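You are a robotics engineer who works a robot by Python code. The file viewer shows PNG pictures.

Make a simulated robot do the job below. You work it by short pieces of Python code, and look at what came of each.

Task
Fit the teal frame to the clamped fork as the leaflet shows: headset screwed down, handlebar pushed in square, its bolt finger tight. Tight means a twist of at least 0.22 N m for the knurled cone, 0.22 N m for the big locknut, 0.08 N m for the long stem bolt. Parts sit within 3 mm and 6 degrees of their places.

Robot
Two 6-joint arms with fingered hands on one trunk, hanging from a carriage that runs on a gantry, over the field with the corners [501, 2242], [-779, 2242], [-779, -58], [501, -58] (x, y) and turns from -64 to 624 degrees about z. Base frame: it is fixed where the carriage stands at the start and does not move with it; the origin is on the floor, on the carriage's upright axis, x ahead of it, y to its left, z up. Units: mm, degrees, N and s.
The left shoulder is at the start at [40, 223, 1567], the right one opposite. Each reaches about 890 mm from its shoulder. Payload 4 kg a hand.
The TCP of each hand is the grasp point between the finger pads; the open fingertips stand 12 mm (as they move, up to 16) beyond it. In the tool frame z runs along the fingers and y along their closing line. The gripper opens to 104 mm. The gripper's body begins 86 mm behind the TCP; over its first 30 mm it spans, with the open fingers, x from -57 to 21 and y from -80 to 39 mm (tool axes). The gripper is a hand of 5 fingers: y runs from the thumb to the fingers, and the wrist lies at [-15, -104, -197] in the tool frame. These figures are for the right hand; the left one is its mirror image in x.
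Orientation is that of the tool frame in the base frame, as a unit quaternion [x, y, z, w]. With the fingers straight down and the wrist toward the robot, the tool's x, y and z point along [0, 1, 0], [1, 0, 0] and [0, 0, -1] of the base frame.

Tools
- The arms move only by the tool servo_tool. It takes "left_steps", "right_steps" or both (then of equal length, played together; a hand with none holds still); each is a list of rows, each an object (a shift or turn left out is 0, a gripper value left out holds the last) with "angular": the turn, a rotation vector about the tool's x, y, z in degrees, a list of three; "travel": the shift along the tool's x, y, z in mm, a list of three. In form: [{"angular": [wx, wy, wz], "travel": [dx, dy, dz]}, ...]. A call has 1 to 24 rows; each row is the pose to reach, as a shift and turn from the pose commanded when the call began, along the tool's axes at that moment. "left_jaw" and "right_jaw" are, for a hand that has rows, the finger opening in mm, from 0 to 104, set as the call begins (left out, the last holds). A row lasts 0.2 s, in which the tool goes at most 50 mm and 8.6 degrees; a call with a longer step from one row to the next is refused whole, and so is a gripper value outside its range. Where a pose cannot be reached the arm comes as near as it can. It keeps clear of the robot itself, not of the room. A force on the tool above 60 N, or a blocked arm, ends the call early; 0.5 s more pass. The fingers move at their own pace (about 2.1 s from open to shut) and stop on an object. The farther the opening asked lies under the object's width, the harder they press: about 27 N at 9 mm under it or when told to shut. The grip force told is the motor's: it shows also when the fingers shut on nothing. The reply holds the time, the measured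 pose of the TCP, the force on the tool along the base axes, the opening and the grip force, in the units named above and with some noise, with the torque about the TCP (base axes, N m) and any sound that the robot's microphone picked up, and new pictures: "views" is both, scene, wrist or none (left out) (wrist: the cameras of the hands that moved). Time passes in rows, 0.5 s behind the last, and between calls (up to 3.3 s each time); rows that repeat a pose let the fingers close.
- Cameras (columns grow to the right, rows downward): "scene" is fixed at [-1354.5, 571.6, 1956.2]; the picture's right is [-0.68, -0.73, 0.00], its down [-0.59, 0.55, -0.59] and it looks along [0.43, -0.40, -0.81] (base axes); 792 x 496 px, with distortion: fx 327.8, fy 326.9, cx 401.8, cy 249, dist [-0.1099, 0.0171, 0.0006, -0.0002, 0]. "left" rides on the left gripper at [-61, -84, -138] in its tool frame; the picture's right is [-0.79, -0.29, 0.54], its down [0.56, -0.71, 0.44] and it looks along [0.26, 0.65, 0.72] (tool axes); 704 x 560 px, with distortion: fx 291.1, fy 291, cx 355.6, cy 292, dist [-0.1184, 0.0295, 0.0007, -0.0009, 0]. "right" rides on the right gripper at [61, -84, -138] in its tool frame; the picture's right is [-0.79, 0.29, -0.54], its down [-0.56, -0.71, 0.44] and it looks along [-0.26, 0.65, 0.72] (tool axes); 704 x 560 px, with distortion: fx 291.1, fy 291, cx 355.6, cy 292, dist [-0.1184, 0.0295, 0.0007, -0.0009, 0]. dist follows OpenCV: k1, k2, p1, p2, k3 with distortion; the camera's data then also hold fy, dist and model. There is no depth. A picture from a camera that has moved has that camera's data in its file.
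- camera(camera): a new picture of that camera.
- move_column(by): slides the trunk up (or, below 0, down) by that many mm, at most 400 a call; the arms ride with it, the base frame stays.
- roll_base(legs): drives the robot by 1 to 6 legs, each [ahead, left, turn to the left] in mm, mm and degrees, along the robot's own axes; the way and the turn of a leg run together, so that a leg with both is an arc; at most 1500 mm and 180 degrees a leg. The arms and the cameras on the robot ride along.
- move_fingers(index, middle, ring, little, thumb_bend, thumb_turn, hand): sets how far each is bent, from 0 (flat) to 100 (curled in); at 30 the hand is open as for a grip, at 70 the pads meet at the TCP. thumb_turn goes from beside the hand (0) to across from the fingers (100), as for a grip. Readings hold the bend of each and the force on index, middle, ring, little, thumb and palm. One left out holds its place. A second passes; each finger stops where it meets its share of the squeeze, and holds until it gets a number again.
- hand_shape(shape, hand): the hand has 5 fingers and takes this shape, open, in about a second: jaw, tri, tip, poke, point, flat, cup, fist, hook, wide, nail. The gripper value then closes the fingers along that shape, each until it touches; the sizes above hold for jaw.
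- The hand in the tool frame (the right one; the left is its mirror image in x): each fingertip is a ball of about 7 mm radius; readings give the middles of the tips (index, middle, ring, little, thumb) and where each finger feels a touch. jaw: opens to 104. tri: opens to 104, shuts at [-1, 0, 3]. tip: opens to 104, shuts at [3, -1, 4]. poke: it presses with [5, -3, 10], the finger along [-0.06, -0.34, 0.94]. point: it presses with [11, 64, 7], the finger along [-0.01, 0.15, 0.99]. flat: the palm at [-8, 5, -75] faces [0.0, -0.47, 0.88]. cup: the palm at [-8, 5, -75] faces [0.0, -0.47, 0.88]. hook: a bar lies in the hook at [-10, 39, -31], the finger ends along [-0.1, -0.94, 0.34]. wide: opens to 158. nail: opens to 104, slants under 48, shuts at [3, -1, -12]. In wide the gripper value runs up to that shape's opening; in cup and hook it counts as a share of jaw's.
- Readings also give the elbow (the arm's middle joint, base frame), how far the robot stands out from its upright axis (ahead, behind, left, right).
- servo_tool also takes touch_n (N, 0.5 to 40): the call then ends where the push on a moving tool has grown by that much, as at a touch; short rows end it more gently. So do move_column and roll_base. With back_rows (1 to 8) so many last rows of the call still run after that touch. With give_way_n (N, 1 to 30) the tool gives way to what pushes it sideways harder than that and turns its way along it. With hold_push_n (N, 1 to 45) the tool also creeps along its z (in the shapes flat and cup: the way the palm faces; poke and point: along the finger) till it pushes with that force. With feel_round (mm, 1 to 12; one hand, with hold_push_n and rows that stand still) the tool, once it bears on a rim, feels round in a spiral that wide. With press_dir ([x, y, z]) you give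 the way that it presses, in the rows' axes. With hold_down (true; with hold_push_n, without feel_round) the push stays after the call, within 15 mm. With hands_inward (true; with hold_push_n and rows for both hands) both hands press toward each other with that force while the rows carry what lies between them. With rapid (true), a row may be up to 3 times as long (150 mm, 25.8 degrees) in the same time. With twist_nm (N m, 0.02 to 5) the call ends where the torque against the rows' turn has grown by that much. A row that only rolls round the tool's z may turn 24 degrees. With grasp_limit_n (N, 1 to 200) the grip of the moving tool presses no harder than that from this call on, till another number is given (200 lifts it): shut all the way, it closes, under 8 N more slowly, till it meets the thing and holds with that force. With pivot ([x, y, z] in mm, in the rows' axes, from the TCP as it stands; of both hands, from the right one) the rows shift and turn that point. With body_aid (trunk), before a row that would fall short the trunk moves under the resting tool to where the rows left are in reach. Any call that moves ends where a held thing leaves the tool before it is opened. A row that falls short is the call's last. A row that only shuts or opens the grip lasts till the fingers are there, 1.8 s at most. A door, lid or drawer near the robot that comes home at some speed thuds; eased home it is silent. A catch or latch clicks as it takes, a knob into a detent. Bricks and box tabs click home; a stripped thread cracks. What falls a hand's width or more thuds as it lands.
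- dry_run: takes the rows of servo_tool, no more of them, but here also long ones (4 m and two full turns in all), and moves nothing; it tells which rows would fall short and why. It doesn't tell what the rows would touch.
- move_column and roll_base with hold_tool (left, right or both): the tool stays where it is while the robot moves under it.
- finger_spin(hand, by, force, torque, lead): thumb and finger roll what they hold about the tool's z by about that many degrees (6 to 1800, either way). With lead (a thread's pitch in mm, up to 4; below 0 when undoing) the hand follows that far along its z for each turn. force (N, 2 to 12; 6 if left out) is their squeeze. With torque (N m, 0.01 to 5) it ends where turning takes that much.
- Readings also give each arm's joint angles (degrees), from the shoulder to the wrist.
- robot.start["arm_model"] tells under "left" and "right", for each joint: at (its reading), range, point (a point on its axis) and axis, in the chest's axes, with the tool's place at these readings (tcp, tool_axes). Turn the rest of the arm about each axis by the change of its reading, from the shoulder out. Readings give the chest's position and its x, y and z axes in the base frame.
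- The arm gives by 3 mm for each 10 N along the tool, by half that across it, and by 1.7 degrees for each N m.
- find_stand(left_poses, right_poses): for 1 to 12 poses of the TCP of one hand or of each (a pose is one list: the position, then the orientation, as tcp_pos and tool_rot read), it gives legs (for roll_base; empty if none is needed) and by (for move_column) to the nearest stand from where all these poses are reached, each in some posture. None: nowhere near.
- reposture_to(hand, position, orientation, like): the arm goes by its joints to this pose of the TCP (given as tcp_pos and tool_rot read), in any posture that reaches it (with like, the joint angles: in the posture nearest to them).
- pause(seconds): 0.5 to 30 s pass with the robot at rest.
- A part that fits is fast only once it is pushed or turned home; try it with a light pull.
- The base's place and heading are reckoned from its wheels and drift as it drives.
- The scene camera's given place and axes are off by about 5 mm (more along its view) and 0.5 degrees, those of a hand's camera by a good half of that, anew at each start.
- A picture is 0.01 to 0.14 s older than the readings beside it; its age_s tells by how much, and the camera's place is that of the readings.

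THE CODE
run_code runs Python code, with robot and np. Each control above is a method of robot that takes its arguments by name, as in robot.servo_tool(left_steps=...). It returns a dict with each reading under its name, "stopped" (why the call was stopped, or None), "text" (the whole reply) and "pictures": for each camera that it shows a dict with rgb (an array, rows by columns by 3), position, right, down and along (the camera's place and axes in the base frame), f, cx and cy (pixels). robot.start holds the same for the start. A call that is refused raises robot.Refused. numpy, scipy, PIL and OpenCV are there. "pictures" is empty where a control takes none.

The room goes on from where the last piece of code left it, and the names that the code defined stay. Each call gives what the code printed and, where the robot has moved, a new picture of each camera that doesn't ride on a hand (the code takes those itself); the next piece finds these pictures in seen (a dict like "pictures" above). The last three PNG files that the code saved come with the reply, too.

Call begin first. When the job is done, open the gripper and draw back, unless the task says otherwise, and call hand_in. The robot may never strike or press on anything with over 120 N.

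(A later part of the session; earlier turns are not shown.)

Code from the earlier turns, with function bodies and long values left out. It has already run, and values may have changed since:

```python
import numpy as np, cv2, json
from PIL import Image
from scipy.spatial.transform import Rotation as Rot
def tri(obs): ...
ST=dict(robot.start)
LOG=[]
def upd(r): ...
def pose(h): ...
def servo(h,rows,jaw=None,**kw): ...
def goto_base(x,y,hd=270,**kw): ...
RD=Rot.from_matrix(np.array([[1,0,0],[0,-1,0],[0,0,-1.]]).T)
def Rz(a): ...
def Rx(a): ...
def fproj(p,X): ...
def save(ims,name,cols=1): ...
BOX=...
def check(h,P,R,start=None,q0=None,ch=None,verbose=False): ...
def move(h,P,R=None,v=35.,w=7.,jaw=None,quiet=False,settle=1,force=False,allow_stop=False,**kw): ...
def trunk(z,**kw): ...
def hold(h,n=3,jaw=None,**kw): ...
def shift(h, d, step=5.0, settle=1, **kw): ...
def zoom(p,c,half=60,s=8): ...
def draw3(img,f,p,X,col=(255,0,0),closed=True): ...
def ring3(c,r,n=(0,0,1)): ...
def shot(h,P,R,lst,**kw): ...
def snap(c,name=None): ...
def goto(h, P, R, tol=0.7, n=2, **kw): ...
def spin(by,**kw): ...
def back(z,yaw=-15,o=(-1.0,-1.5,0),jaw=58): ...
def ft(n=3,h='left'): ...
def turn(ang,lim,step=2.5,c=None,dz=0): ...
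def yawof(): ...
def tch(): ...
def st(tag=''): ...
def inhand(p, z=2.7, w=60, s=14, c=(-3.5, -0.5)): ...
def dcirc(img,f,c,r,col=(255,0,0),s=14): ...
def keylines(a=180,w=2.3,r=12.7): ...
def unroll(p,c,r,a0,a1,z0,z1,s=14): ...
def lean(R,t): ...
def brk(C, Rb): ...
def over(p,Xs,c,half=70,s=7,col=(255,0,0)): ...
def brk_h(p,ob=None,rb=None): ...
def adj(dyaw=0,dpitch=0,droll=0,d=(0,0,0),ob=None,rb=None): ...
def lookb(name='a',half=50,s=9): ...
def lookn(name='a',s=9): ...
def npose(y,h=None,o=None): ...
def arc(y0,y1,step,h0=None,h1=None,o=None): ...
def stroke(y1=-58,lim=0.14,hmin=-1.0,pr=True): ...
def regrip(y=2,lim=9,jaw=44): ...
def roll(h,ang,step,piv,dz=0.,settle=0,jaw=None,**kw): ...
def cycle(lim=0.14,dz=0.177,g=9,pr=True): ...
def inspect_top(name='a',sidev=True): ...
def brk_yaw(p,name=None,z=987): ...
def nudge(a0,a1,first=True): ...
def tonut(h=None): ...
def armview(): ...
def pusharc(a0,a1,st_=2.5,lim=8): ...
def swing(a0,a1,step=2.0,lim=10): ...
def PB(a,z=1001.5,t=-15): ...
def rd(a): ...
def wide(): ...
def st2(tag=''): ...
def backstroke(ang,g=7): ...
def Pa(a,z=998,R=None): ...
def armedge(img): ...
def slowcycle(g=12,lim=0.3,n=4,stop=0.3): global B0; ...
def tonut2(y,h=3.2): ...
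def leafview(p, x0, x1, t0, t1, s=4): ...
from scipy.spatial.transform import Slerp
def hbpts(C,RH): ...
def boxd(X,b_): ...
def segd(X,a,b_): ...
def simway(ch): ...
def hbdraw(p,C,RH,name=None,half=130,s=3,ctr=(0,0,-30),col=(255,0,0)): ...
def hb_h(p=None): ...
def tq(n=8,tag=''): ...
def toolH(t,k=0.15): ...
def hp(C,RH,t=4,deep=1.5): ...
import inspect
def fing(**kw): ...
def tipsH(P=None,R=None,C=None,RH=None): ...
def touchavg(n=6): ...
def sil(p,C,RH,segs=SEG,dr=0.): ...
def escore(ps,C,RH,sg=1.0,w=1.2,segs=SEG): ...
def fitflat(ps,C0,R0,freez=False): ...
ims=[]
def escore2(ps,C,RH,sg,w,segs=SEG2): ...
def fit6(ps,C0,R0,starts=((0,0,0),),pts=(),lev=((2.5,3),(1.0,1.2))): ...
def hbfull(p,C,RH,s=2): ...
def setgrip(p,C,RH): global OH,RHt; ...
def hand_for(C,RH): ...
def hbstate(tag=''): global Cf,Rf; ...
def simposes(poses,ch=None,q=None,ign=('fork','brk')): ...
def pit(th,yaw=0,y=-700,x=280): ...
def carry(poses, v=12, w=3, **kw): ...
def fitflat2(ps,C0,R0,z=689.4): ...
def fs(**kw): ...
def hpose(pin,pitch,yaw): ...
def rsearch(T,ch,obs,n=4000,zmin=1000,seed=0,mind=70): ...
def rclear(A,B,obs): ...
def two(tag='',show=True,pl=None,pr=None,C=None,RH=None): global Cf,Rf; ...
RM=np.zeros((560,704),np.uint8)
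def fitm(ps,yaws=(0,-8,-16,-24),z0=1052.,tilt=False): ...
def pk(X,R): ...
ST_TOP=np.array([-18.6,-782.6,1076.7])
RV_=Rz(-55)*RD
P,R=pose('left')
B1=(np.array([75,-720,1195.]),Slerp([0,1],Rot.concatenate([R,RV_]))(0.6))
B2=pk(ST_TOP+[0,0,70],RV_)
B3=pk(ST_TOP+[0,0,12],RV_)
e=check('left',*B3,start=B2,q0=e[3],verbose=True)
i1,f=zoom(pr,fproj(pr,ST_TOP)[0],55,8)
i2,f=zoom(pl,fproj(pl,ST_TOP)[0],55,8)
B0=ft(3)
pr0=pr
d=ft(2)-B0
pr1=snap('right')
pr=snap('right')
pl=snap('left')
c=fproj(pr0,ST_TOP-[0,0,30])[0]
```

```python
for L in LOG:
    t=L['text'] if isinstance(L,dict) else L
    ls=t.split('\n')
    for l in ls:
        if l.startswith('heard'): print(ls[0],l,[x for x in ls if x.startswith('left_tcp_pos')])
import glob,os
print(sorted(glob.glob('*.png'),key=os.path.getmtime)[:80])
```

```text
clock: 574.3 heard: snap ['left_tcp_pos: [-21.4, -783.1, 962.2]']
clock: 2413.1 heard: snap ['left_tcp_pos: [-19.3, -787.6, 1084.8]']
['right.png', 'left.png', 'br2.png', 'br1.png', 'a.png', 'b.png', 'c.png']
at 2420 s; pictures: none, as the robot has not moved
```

```python
def row(L):
    t=L['text'] if isinstance(L,dict) else L; D={}
    for l in t.split('\n'):
        if ':' in l: k,v=l.split(':',1); D[k]=v.strip()
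    return D
for L in LOG:
    D=row(L)
    try: c=float(D['clock'])
    except: continue
    if 545<c<600: print(c,D.get('left_tcp_pos'),D.get('left_shape'),D.get('left_finger_gap'),D.get('left_ft_force'),D.get('right_tcp_pos'),D.get('right_finger_gap'),D.get('heard',''),D.get('stopped','')[:30])
print(len(LOG),row(LOG[0]).get('clock'))
```

```text
548.3 [-18.8, -783.0, 1032.3] tri 35.6 [2.7, 1.4, -2.6] [-293.3, -782.3, 1018.2] 15.3  
548.9 [-18.9, -782.9, 1032.1] tri 35.6 [3.0, 1.7, -2.1] [-293.4, -782.4, 1018.4] 15.3  
549.4 [-18.9, -782.9, 1032.2] tri 35.6 [3.3, 1.2, -1.4] [-293.4, -782.4, 1018.4] 15.3  
554.2 [-19.7, -782.5, 990.0] tri 35.6 [3.7, 0.2, -1.4] [-291.3, -781.4, 976.0] 15.2  
554.7 [-19.6, -782.5, 989.9] tri 35.6 [4.0, 0.7, -1.3] [-291.3, -781.3, 975.9] 15.2  
555.2 [-19.6, -782.5, 989.9] tri 35.6 [3.4, -0.2, -2.1] [-291.3, -781.3, 976.0] 15.2  
558.3 [-19.4, -782.8, 973.8] tri 35.6 [3.6, -0.7, -1.5] [-291.8, -781.5, 956.8] 15.2  
558.8 [-19.5, -782.9, 973.8] tri 35.6 [3.2, 0.1, -2.1] [-291.8, -781.6, 956.9] 15.2  
559.4 [-19.5, -782.9, 973.8] tri 35.6 [3.5, 0.0, -2.4] [-291.8, -781.6, 956.9] 15.2  
560.6 [-21.7, -782.1, 970.2] tri 35.6 [4.3, 0.3, -2.3] [-293.1, -782.8, 956.3] 15.5  
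561.1 [-21.6, -782.1, 970.2] tri 35.6 [2.6, 0.5, -1.5] [-293.1, -782.8, 956.3] 15.5  
562.0 [-20.1, -782.2, 968.1] tri 35.6 [5.1, 0.4, -1.5] [-291.7, -782.1, 955.1] 15.5  
562.5 [-20.1, -782.2, 968.2] tri 35.6 [4.3, 0.6, -2.6] [-291.7, -782.0, 955.0] 15.5  
563.4 [-20.9, -782.8, 967.3] tri 35.6 [3.4, 0.5, -2.1] [-292.0, -781.6, 951.7] 15.5  
563.9 [-20.8, -782.7, 967.2] tri 35.2 [3.8, 0.2, -1.3] [-292.0, -781.5, 951.7] 15.4  
564.9 [-20.6, -781.6, 965.8] tri 34.9 [4.0, -0.5, -1.9] [-291.5, -781.5, 950.2] 14.9  
565.4 [-20.6, -781.8, 965.9] tri 34.9 [3.1, 0.6, -1.4] [-291.5, -781.6, 950.3] 14.9  
566.3 [-19.5, -783.0, 963.0] tri 35.2 [3.7, 0.6, 0.1] [-292.3, -783.6, 950.6] 14.9  
566.8 [-19.5, -782.9, 963.0] tri 35.2 [3.6, 0.5, 0.9] [-292.3, -783.6, 950.6] 14.9  
567.7 [-19.4, -783.1, 963.0] tri 35.2 [2.8, 0.3, 0.2] [-292.2, -783.5, 950.5] 15.0  
568.2 [-19.4, -783.1, 963.0] tri 35.2 [2.9, 1.9, 0.0] [-292.2, -783.5, 950.5] 15.0  
568.7 [-19.4, -783.1, 963.0] tri 35.2 [3.2, 1.4, -0.1] [-292.2, -783.5, 950.5] 15.0  
569.4 [-19.4, -783.1, 963.0] tri 35.2 [3.2, 0.7, 0.8] [-292.2, -784.1, 950.3] 15.1  
569.9 [-19.4, -783.1, 963.0] tri 35.2 [3.8, -0.1, 0.0] [-292.1, -784.1, 950.3] 15.7  
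570.4 [-19.4, -783.2, 963.0] tri 35.2 [3.2, 0.3, 0.2] [-292.1, -784.1, 950.3] 15.7  
571.1 [-19.4, -783.2, 963.0] tri 35.2 [5.0, 0.0, -0.4] [-292.1, -784.0, 950.2] 15.7  
571.6 [-19.4, -783.2, 963.0] tri 35.2 [2.7, 1.2, 0.6] [-292.1, -784.0, 950.2] 15.7  
572.1 [-19.5, -783.2, 963.0] tri 35.2 [2.5, 0.9, 0.8] [-292.1, -784.0, 950.2] 15.7  
574.3 [-21.4, -783.1, 962.2] tri 65.6 [-0.3, -0.6, -0.6] [-292.2, -783.3, 946.5] 53.3 snap 
574.8 [-21.4, -783.1, 962.3] tri 65.6 [-0.6, 0.1, -0.3] [-292.1, -783.3, 946.5] 53.3  
577.7 [-20.4, -782.5, 1024.4] tri 65.6 [0.2, -0.2, -0.8] [-292.1, -783.3, 946.5] 53.3  
579.9 [-20.4, -782.5, 1024.2] tri 65.6 [0.0, 0.5, 1.2] [-298.0, -784.3, 991.2] 53.3  
581.7 [-20.2, -782.4, 1024.2] tri 65.6 [0.1, 0.0, 0.1] [-422.2, -738.2, 999.5] 53.2  
582.7 [-20.3, -782.4, 1024.2] tri 65.6 [-1.0, -0.2, -0.2] [-427.6, -703.4, 959.0] 53.2  
584.1 [30.6, -690.6, 1041.9] tri 65.6 [0.2, 0.2, -0.4] [-427.8, -703.8, 959.2] 53.2  
586.3 [69.1, -618.1, 841.0] tri 65.6 [-0.2, 0.6, 0.8] [-427.9, -703.3, 958.9] 53.2  
587.4 [70.7, -619.3, 917.8] tri 65.6 [0.5, -0.9, -0.4] [-427.9, -703.2, 958.9] 53.2  
589.1 [70.7, -619.5, 917.3] tri 65.6 [0.4, 1.0, 0.0] [-451.0, -516.9, 1000.7] 53.2  
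590.0 [70.3, -619.1, 917.1] tip 100.0 [0.3, -0.1, -0.7] [-451.2, -516.7, 1000.6] 53.2  
591.3 [150.7, -582.2, 901.7] tip 58.1 [-0.8, 0.5, 0.4] [-451.5, -516.6, 1001.0] 53.2  
592.6 [151.1, -582.5, 834.5] tip 58.0 [0.3, 0.3, -0.3] [-451.9, -517.5, 934.1] 53.2  
594.1 [92.9, -584.7, 834.1] tip 58.0 [0.6, 0.1, 0.3] [-510.3, -520.0, 932.9] 53.2  
596.1 [327.9, -583.4, 819.4] tip 58.0 [-0.1, -0.2, 0.2] [-511.3, -519.8, 934.2] 53.2  
598.4 [453.6, -517.3, 734.0] tip 58.0 [0.3, -0.3, 0.0] [-511.0, -520.0, 934.2] 53.2  
599.1 [453.6, -517.1, 733.8] tip 58.0 [0.2, -0.5, 0.7] [-510.8, -520.0, 934.1] 53.2  
599.5 [455.5, -517.1, 733.4] tip 58.0 [-1.0, 0.9, 0.8] [-510.8, -519.1, 933.9] 53.2  
1609 1.0
at 2420 s; pictures: none, as the robot has not moved
```

```python
move('left',[20,-775,1165],RV_,v=15)
upd(robot.hand_shape(shape='tip',hand='left')); 
move('left',[95,-680,1160],Rz(-30)*RD,v=25,jaw=70)
move('left',[100,-560,1030],Rz(0)*RD,v=30)
BP=[]
shot('left',[65,-480,850],Rz(0)*RD,BP)
shot('left',[70,-520,830],Rz(-45)*RD,BP)
shot('left',[15,-480,830],Rz(30)*RD,BP)
BT=np.array([41,-517,790.])
ims=[]
for p in BP:
    img,f=zoom(p,fproj(p,BT-[0,0,45])[0],100,3); draw3(img,f,p,ring3(BT,7)); ims.append(img)
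save(ims,'c',3)
ims=[]
for p in BP:
    img,f=zoom(p,fproj(p,BT-[0,0,3])[0],30,10); draw3(img,f,p,ring3(BT,7)); ims.append(img)
save(ims,'b',3)
```

```text
left at [  19.3 -774.8 1164.7] err 0.8mm 0.3deg F=[-0.1, 0.6, 1.0] gap=0.0 stop=None []
left at [  96.6 -679.6 1162.2] err 2.7mm 0.1deg F=[0.6, -0.7, -0.3] gap=69.2 stop=None []
Traceback (most recent call last):
  File "code287", line 4, in <module>
    move('left',[100,-560,1030],Rz(0)*RD,v=30)
    ~~~~^^^^^^^^^^^^^^^^^^^^^^^^^^^^^^^^^^^^^^
  File "code24", line 46, in move
    if not force and (em>2 or q2<-7 or worst[0]<15): raise Abort(f'{h} {P}: ik err {em:.1f} minq2 {q2:.1f} clear {worst} q {q}')
                                                     ^^^^^^^^^^^^^^^^^^^^^^^^^^^^^^^^^^^^^^^^^^^^^^^^^^^^^^^^^^^^^^^^^^^^^^^^^^^
Abort: left [100, -560, 1030]: ik err 0.1 minq2 -8.8 clear (np.float64(94.47088012864695), 'bar') q [  21.9   -8.8    0.   121.9   -8.7 -106.5   -5. ]
at 2424 s; pictures: scene
```

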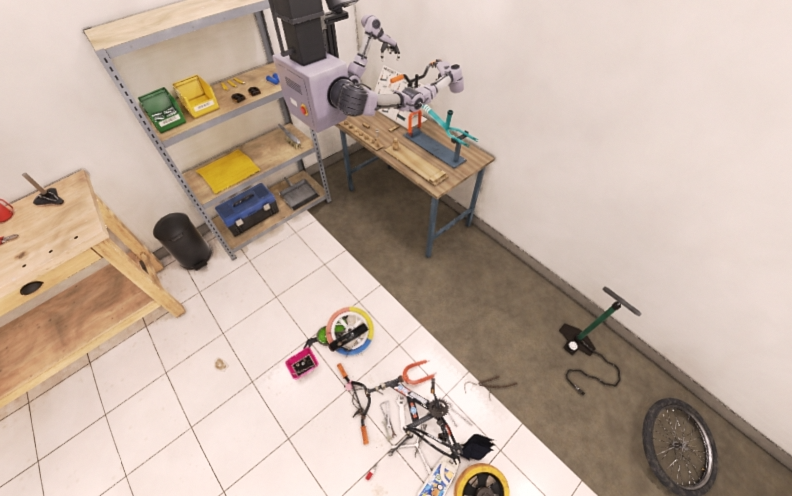

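```python
move('left',[190,-640,1150],Rz(-20)*RD,v=25)
goto_base(-240,-58,270)
print(ST['left_tcp_pos'],ST['right_tcp_pos'],ST['left_joint angles'])
move('left',[90,-560,1000],Rz(-10)*RD,v=30)
BP=[]
shot('left',[65,-490,850],Rz(0)*RD,BP)
shot('left',[70,-520,830],Rz(-45)*RD,BP)
shot('left',[60,-480,825],Rz(20)*RD,BP)
BT=np.array([41,-517,790.])
ims=[]
for p in BP:
    img,f=zoom(p,fproj(p,BT-[0,0,45])[0],100,3); draw3(img,f,p,ring3(BT,7)); ims.append(img)
save(ims,'c',3)
ims=[]
for p in BP:
    img,f=zoom(p,fproj(p,BT-[0,0,3])[0],30,10); draw3(img,f,p,ring3(BT,7)); ims.append(img)
save(ims,'b',3)
```

```text
left at [ 188.6 -640.8 1148.5] err 2.2mm 0.3deg F=[-1.1, 0.8, 0.0] gap=69.6 stop=None []
base [-241.6, -56.7, -90.0] None [-240.8, -58.1, 1305.1]
[82.6, -642.6, 1148.1] [-242.1, -809.9, 1119.3] [45.4, 18.2, 0.0, 104.9, 32.8, -112.7, -6.0]
left at [  87.9 -560.2 1000.7] err 2.2mm 0.3deg F=[0.0, -0.1, 0.6] gap=69.5 stop=None []
at 2435 s; pictures: scene, c.png, b.png
```

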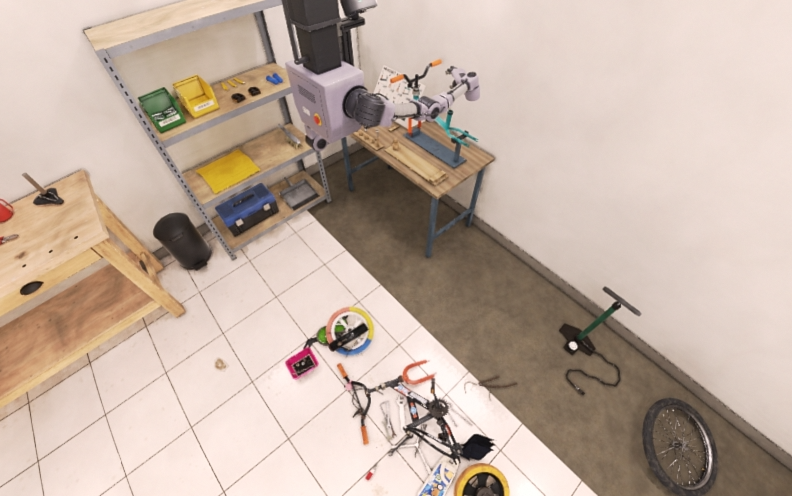

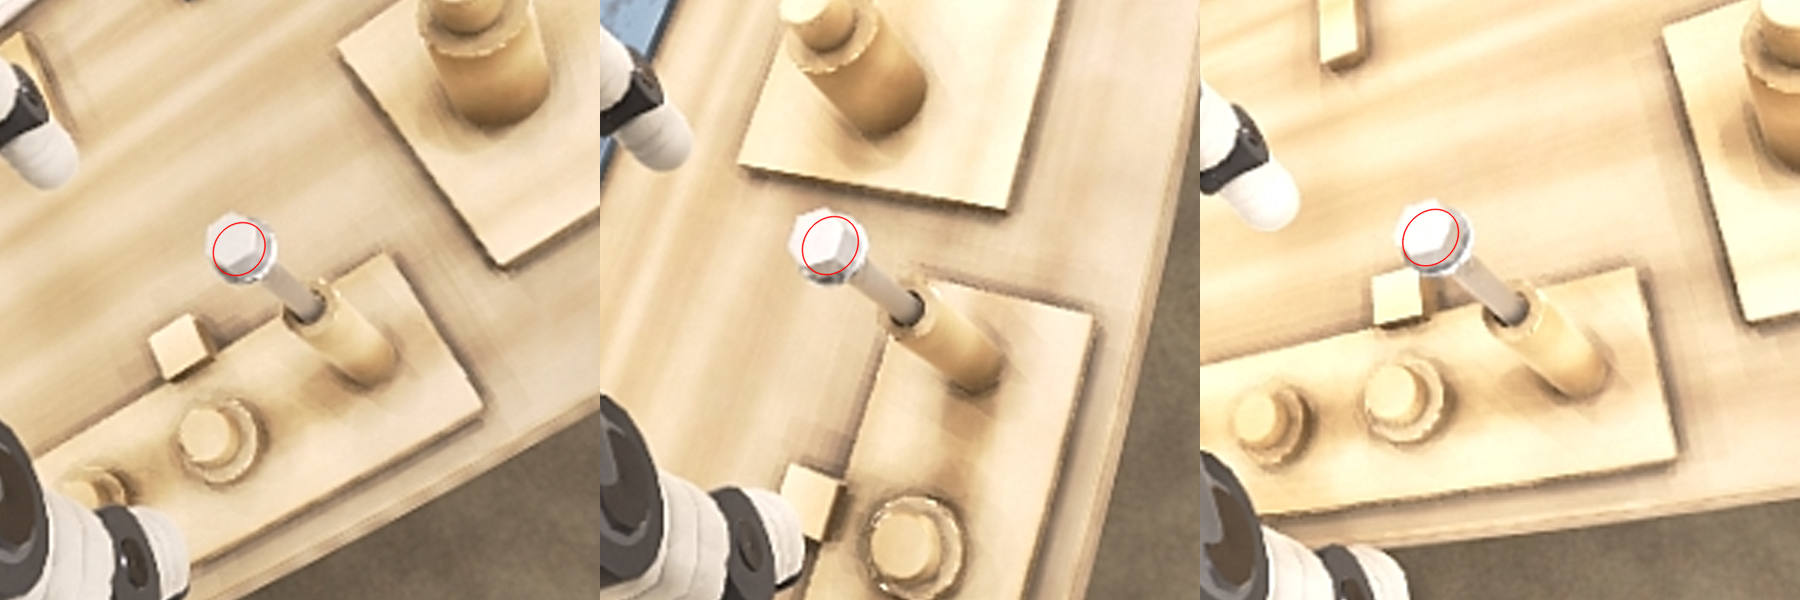

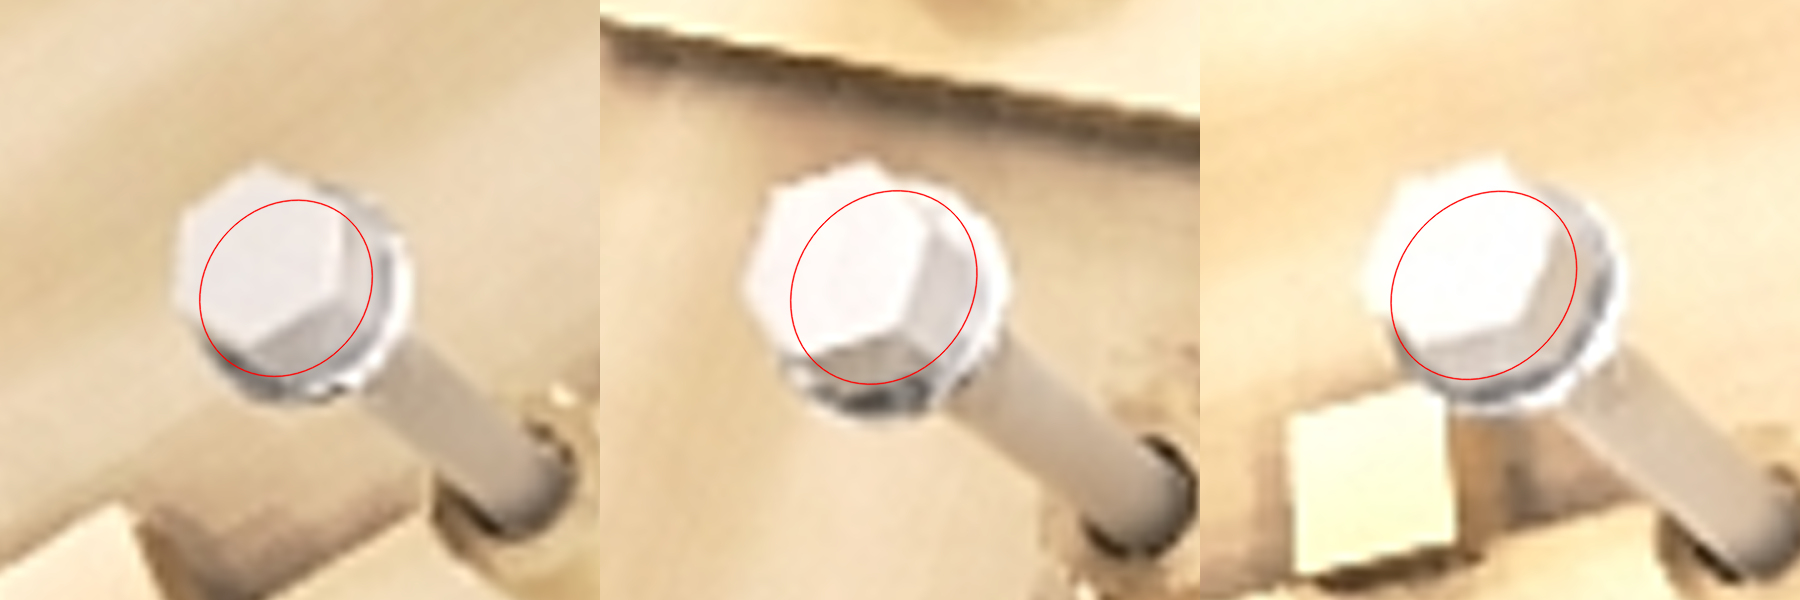

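```python
from scipy.optimize import least_squares
HC=[[(260,160),(345,207),(340,298),(250,352),(168,305),(180,212)],[(270,157),(330,230),(300,328),(200,357),(142,285),(172,185)],[(300,152),(357,222),(322,318),(220,343),(162,272),(198,177)]]
UV=[np.array(h)/10+fproj(p,BT-[0,0,3])[0]-30 for h,p in zip(HC,BP)]
def hexp(x): a=np.radians(x[3]+60*np.arange(6)); return np.c_[x[0]+x[4]*np.cos(a),x[1]+x[4]*np.sin(a),np.full(6,x[2])]
def res(x):
    o=[]
    for p,uv in zip(BP,UV):
        q=fproj(p,hexp(x)); D=np.linalg.norm(q[None]-uv[:,None],axis=2); o+=list((q[D.argmin(1)]-uv).ravel())
    return o
best=min((least_squares(res,[41,-517,z,a,7.5]) for a in (0,20,40) for z in (790,795,800)),key=lambda r:r.cost); print(best.x.round(2),np.sqrt(2*best.cost/36))
HB=best.x.copy()
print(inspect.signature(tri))
def tri2(ps,uvs,X0):
    r=least_squares(lambda X:np.concatenate([fproj(p,X)[0]-u for p,u in zip(ps,uvs)]),X0); return r.x,np.sqrt(2*r.cost/len(ps))
mouth=[np.array(u)/3+fproj(p,BT-[0,0,45])[0]-100 for u,p in zip([(311,307),(308,309),(311,309)],BP)]
foot=[np.array(u)/3+fproj(p,BT-[0,0,45])[0]-100 for u,p in zip([(371,359),(376,366),(381,371)],BP)]
print(tri2(BP,mouth,[41,-517,730.]),tri2(BP,foot,[41,-517,670.]))
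```

```text
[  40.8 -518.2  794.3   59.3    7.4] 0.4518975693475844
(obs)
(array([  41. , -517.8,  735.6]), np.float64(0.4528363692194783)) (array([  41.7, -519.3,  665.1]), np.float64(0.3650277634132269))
at 2435 s; pictures: none, as the robot has not moved
```

```python
BOX.pop('bolt',None)
RB=Rz(-22)*RD
BC=np.array([40.8,-518.2,794.3])
OB=np.array([-3.3,-0.8,3.5])
move('left',BC+[0,0,35]-RB.apply(OB),RB,v=10,w=5)
for j in (12,7,32):
    hold('left',6,jaw=j,grasp_limit_n=8); print(j,ST['left_finger_gap'],np.array(ST['left_fingertips'])[[0,4]].tolist())
goto('left',BC+[0,0,14]-RB.apply(OB),RB)
p=snap('left'); img,f=zoom(p,fproj(p,BC)[0],50,8); draw3(img,f,p,hexp(HB)); save([img],'c')
```

```text
left at [  43.4 -521.4  833.8] err 1.6mm 0.2deg F=[-0.1, -0.4, 0.8] gap=69.6 stop=None []
12 13.0 [[-7.0, 11.9, 3.9], [-0.1, -13.9, 2.5]]
7 7.1 [[-6.1, 10.0, 3.3], [0.7, -10.1, 3.2]]
32 32.9 [[-6.7, 21.8, 3.8], [0.3, -23.2, 3.0]]
goto [  43.4 -520.7  811.6] err [0.1 0.5 0.2] 0.32
at 2446 s; pictures: scene, c.png
```

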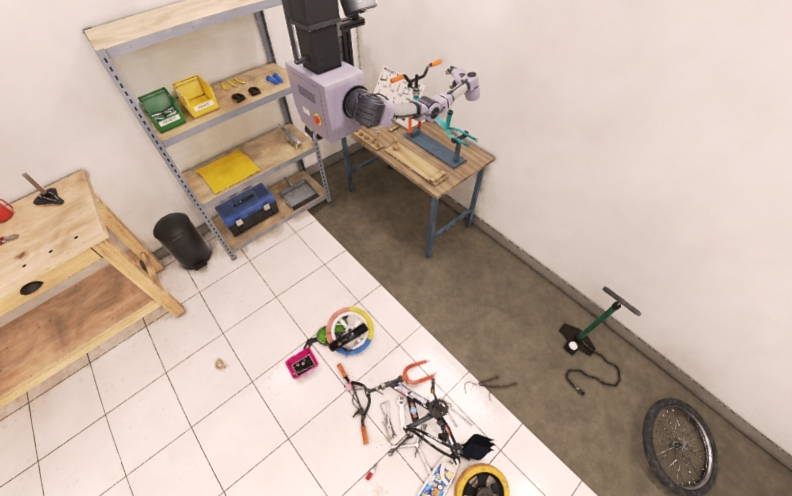

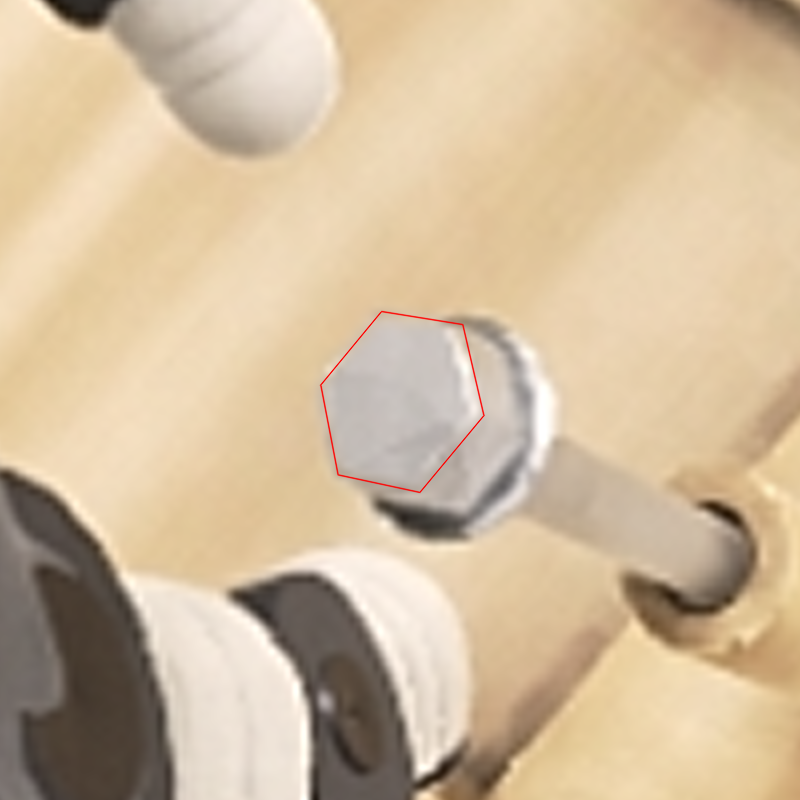

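```python
ims=[]
for pp in (p,BP[1]):
    img,f=zoom(pp,fproj(pp,BC-[0,0,8])[0],30,14); c=BC+([-0.2,-0.1,0] if pp is p else [0,0,0])
    draw3(img,f,pp,hexp(np.r_[c,HB[3:]])); draw3(img,f,pp,hexp(np.r_[c-[0,0,7],HB[3:]]),(255,0,255))
    draw3(img,f,pp,ring3(c-[0,0,7],9),(0,160,0)); draw3(img,f,pp,ring3(c-[0,0,9.5],9),(0,0,255))
    for u in f(fproj(pp,sil(pp,c,Rz(0),[((0,0,-25),(0,0,-55),4.0)]))): cv2.circle(img,(int(u[0]),int(u[1])),2,(255,0,0),-1)
    ims.append(img)
save(ims,'c',2)
```

```text
at 2446 s; pictures: c.png
```

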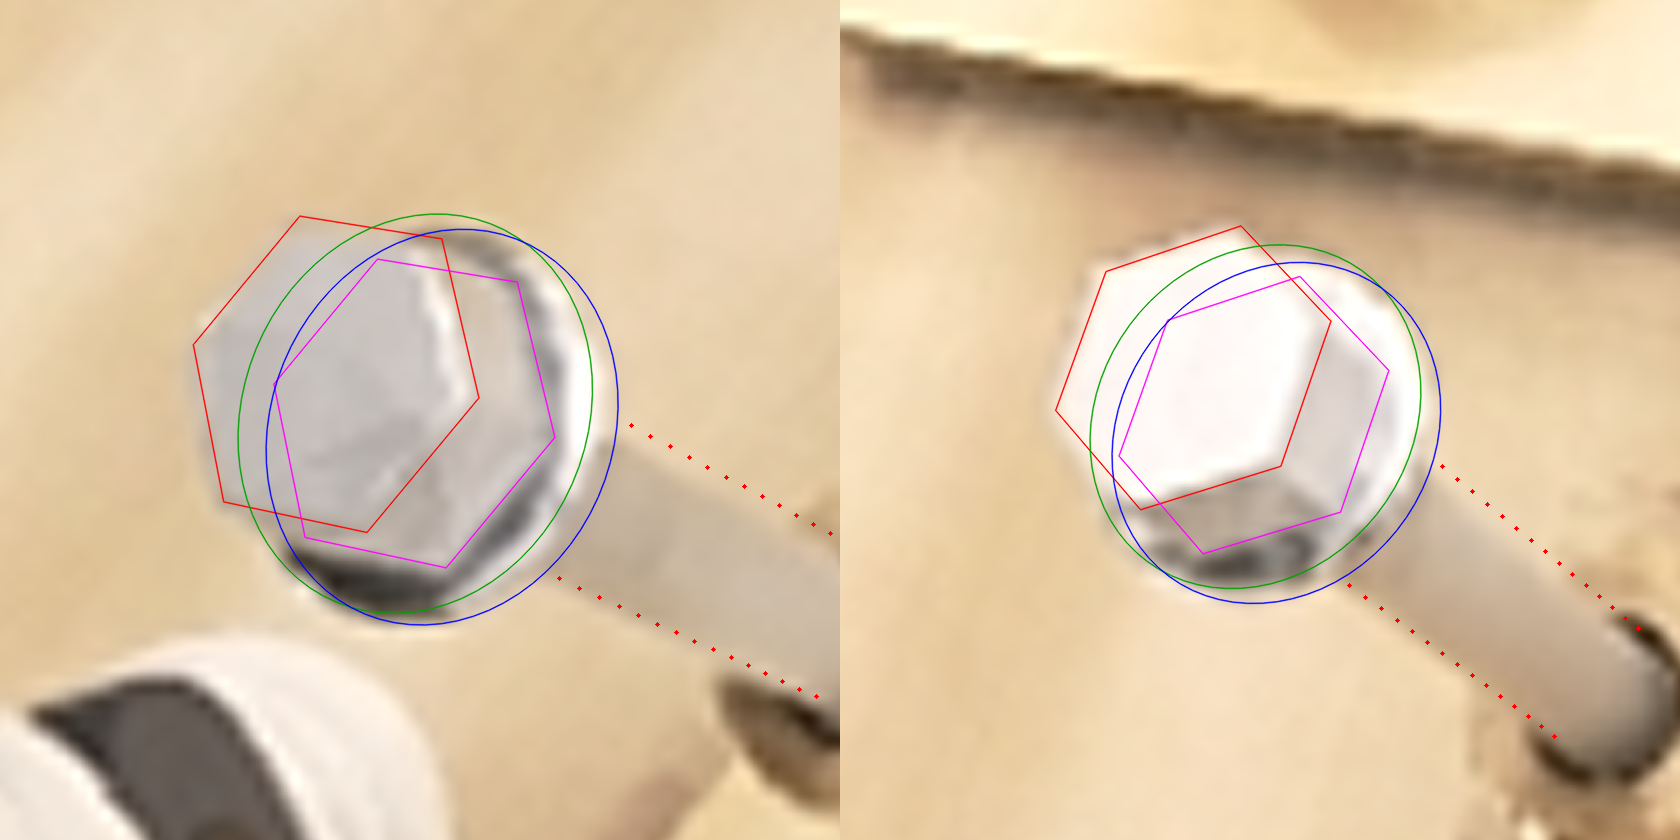

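```python
B0=ft(4)
OB=np.array([-2.9,-0.3,3.5])
Pb=BC+[-0.2,-0.1,-21]-RB.apply(OB)
snap('left'); P,R=pose('left')
r=shift('left',Pb-P,step=3,touch_n=3); goto('left',Pb,RB,n=1)
hold('left',5,jaw=14); st2()
p0=snap('left')
hold('left',10,jaw=0,grasp_limit_n=7); st2()
touchavg(4); print((ft(2)-B0).round(2))
p=snap('left')
ims=[]
for pp in (p0,p):
    img,f=zoom(pp,fproj(pp,BC-[0,0,20])[0],55,8); draw3(img,f,pp,hexp(HB)); ims.append(img)
save(ims,'c',2)
```

```text
left [42.9, -519.3, 776.9] F=[-0.2, -0.6, -0.1] T=[-0.01, 0.0, 0.01] gap=32.9 ff=[0.0, 0.0, 0.0, 0.1, 0.0, 0.0] stop=None []
goto [  42.5 -519.1  776.6] err [ 0.7 -0.6  0.2] 0.27
 2452.8 z 777.1 gap 11.7 tipdist 29.2 0.0 0.0 F [0.0, 0.4, 0.5] Tz 0.01 []
 2456.2 z 776.5 gap 0.7 tipdist 19.1 3.9 3.8 F [-1.7, 0.5, 0.6] Tz 0.0 ['left_touch: [[-2.8, 4.6, 1.4], -, -, -, [0.5, -5.3, -3.7]]']
touch [[-2.8, 5.3, 1.0], [nan, nan, nan], [nan, nan, nan], [nan, nan, nan], [0.4, -6.0, -3.8]] tips [[-5.4, 7.9, 4.9], [26.9, -6.6, -62.0], [-0.1, -10.4, 3.0]] [3.7, 0.0, 0.0, 0.0, 3.8, 0.0]
[-1.7  1.2 -0.3 -0.  -0.   0. ]
at 2459 s; pictures: scene, c.png
```

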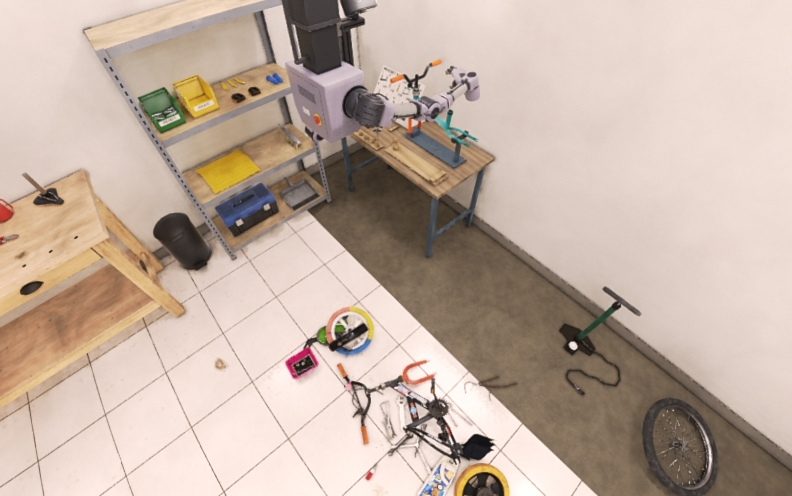

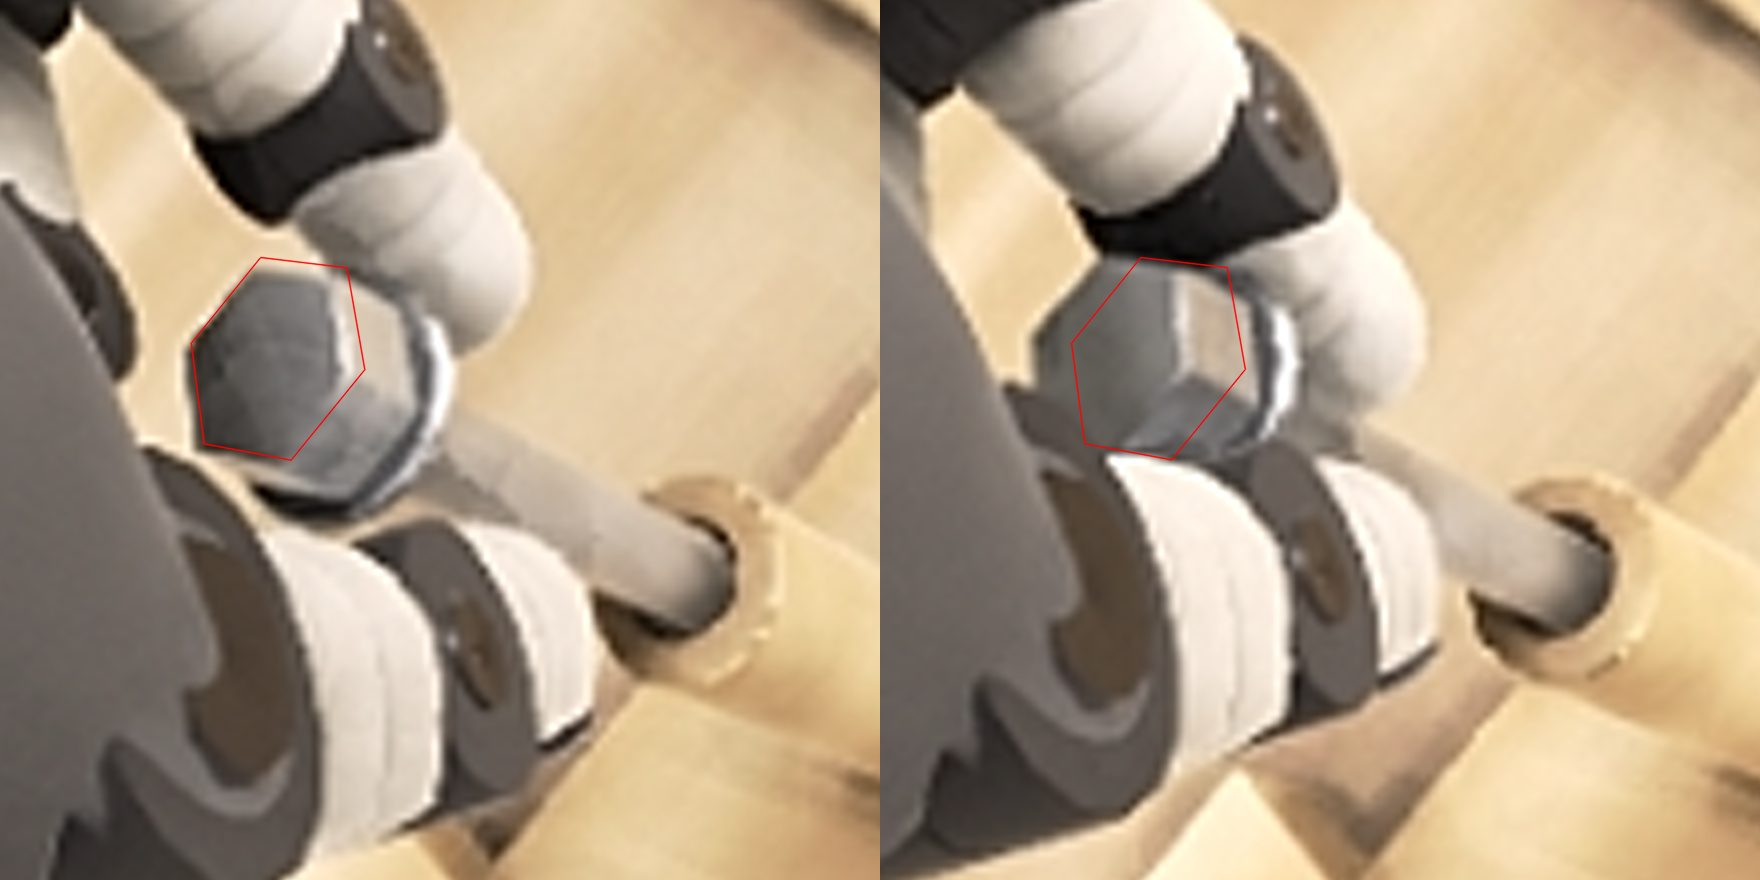

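```python
def regrip(dx,dy=0,dz=0,lim=7):
    hold('left',4,jaw=15)
    servo('left',[dict(travel=[dx/2,dy/2,dz/2]),dict(travel=[dx,dy,dz]),dict(travel=[dx,dy,dz])])
    p0=snap('left')
    hold('left',10,jaw=0,grasp_limit_n=lim); st2()
    touchavg(3); d=ft(4)-B0; print('F tool',pose('left')[1].inv().apply(d[:3]).round(2).tolist(),'bolt in tool',pose('left')[1].inv().apply(BC-pose('left')[0]).round(1))
    p=snap('left'); ims=[]
    for pp in (p0,p):
        img,f=zoom(pp,fproj(pp,BC-[0,0,20])[0],55,8); draw3(img,f,pp,hexp(HB)); ims.append(img)
    save(ims,'c',2)
regrip(2.3)
```

```text
2464.5 z 777.6 gap 5.8 tipdist 20.5 2.3 2.4 F [0.2, -0.2, 0.6] Tz 0.05 ['left_touch: [[-7.3, 3.7, 2.8], -, -, -, [-2.5, -8.6, -7.3]]']
touch [[-7.0, 4.0, 1.9], [nan, nan, nan], [nan, nan, nan], [nan, nan, nan], [-3.2, -9.1, -8.2]] tips [[-6.8, 8.3, 3.7], [27.1, -6.3, -62.5], [0.4, -10.9, 2.4]] [2.3, 0.0, 0.1, 0.0, 2.4, 0.1]
F tool [0.44, -0.32, 1.12] bolt in tool [ -5.9  -0.3 -16.7]
at 2468 s; pictures: scene, c.png
```

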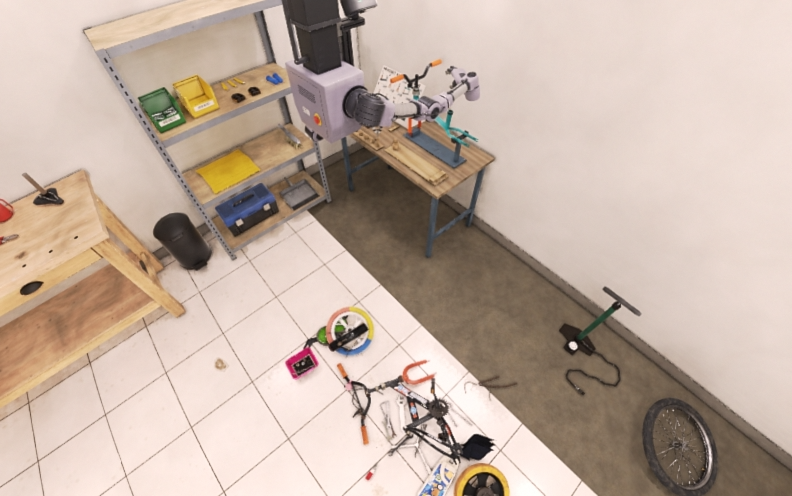

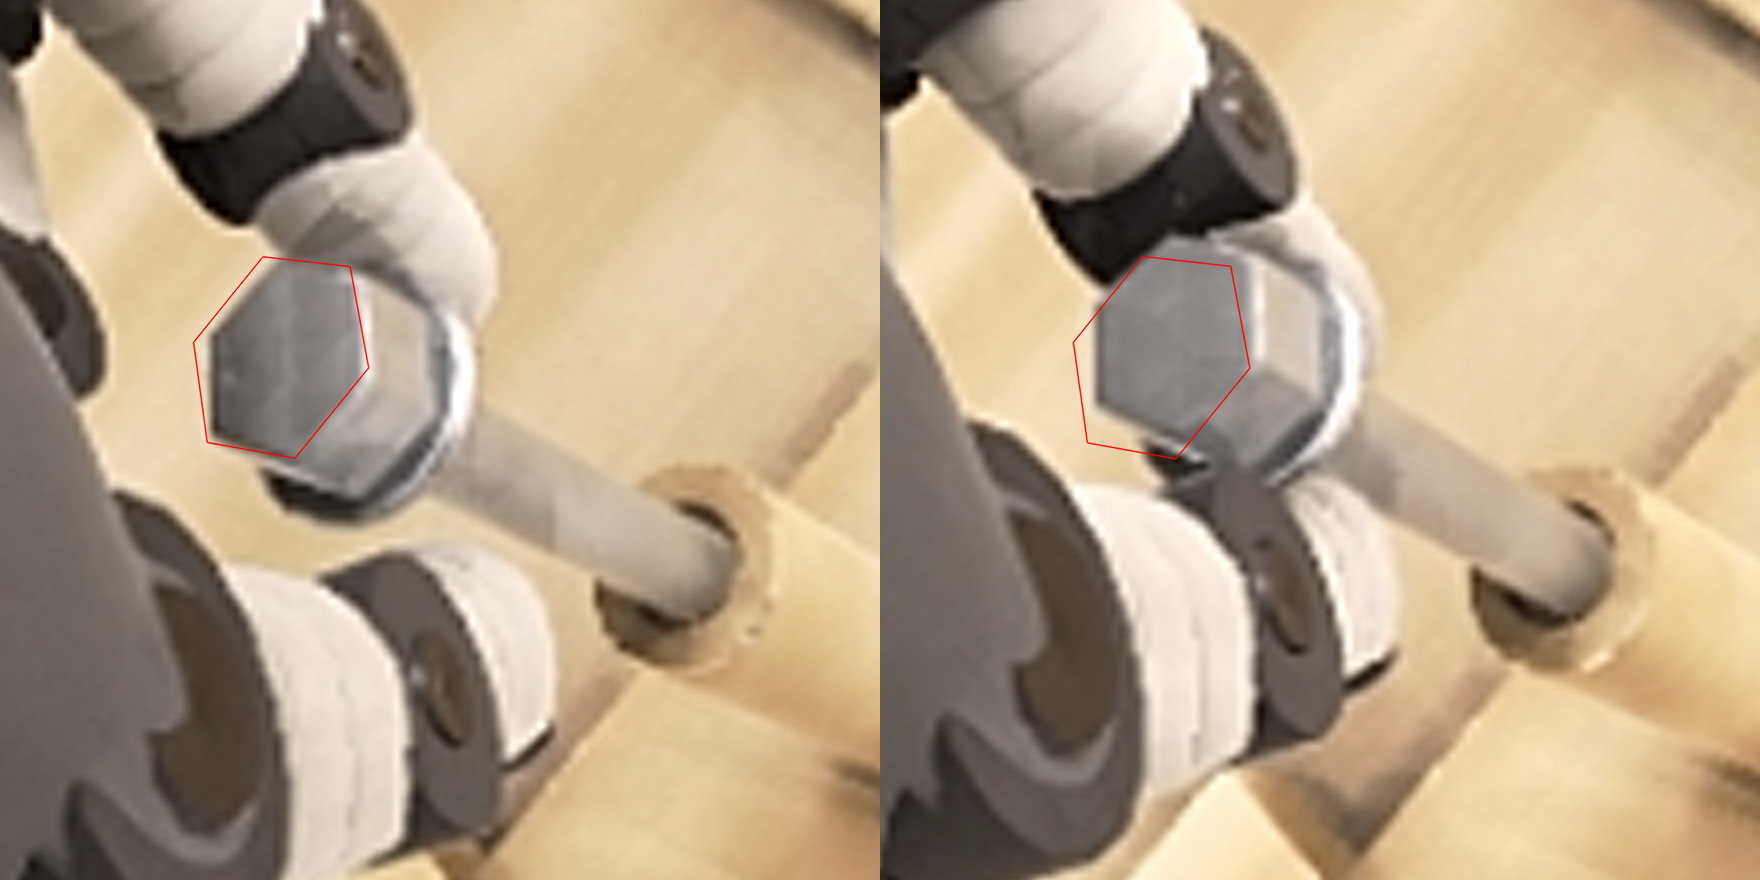

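```python
hold('left',4,jaw=18)
RB2=RB*Rx(-8); print('up in tool',RB2.inv().apply([0,0,1]).round(2))
if RB2.inv().apply([0,0,1])[1]<0: RB2=RB*Rx(8)
OB=np.array([-4.5,-1.0,3.3])
Pb=BC+[0,0,-22.5]-RB2.apply(OB)
move('left',Pb,RB2,v=2,w=1.5,touch_n=3); goto('left',Pb,RB2,n=1)
regrip(0,lim=8)
```

```text
up in tool [ 0.   0.1 -1. ]
left at [  44.7 -519.7  773.7] err 1.7mm 0.2deg F=[0.0, -0.4, -0.6] gap=18.5 stop=None []
goto [  44.8 -520.2  775. ] err [-0.  -0.2  0.2] 0.25
 2477.0 z 775.0 gap 2.7 tipdist 18.3 7.6 7.9 F [-0.5, 0.9, -0.7] Tz 0.0 ['left_touch: [[-3.7, 4.0, 0.6], -, -, -, [-2.2, -5.3, 1.8]]']
touch [[-3.8, 4.2, 1.1], [nan, nan, nan], [nan, nan, nan], [nan, nan, nan], [-1.9, -5.0, 1.8]] tips [[-5.8, 7.0, 3.9], [26.4, -4.3, -65.5], [0.7, -10.1, 2.8]] [8.0, 0.0, 0.0, 0.0, 8.3, 0.1]
F tool [-0.4, -0.82, 0.19] bolt in tool [ -4.1   2.7 -19.1]
at 2481 s; pictures: scene, c.png
```

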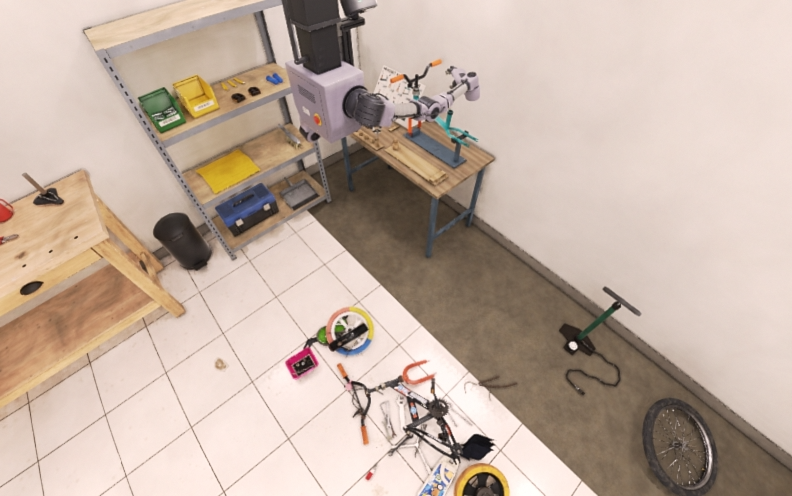

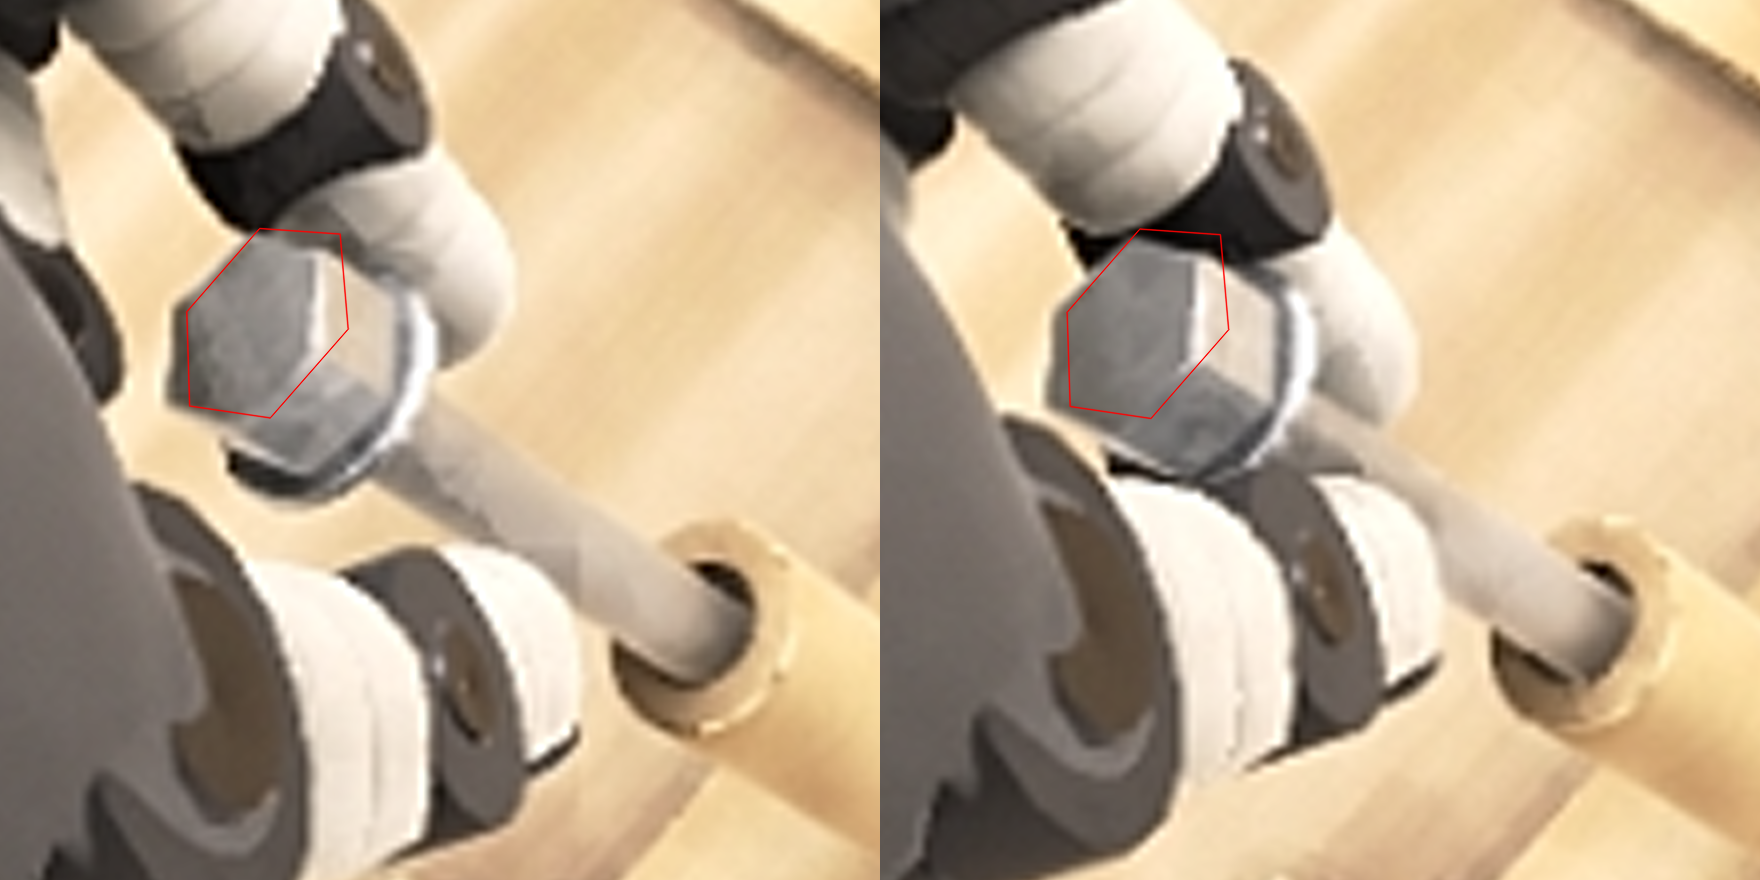

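```python
ims=[]; pg=snap('left'); cpx=fproj(pg,BC-[0,0,55])[0]
for dz in (25,30,35):
    r=shift('left',[0,0,dz],step=2.5,touch_n=4); print(tch())
    p=snap('left'); ims.append(zoom(p,cpx,75,4)[0])
    if r['stopped']: break
save(ims,'c',3)
```

```text
left [43.6, -518.9, 800.3] F=[0.3, 0.6, -1.5] T=[0.02, -0.07, -0.02] gap=2.7 ff=[8.0, 0.0, 0.1, 0.0, 8.3, 0.0] stop=None []
['left_touch: [[-5.0, 3.7, 0.2], -, -, -, [-1.6, -5.1, 2.2]]']
left [44.6, -519.7, 829.9] F=[-0.1, 1.3, -1.3] T=[0.02, -0.02, 0.0] gap=2.7 ff=[8.0, 0.0, 0.0, 0.0, 8.3, 0.0] stop=None []
['left_touch: [[-5.0, 4.1, 0.1], -, -, -, [-1.6, -4.4, 1.9]]']
left [45.5, -519.9, 865.6] F=[0.3, 0.5, -0.6] T=[0.0, 0.02, -0.02] gap=2.7 ff=[7.8, 0.0, 0.1, 0.1, 7.9, 0.0] stop=None []
['left_touch: [[-4.0, 2.9, 2.8], -, -, -, [-2.6, -4.9, 0.3]]']
at 2489 s; pictures: scene, c.png
```

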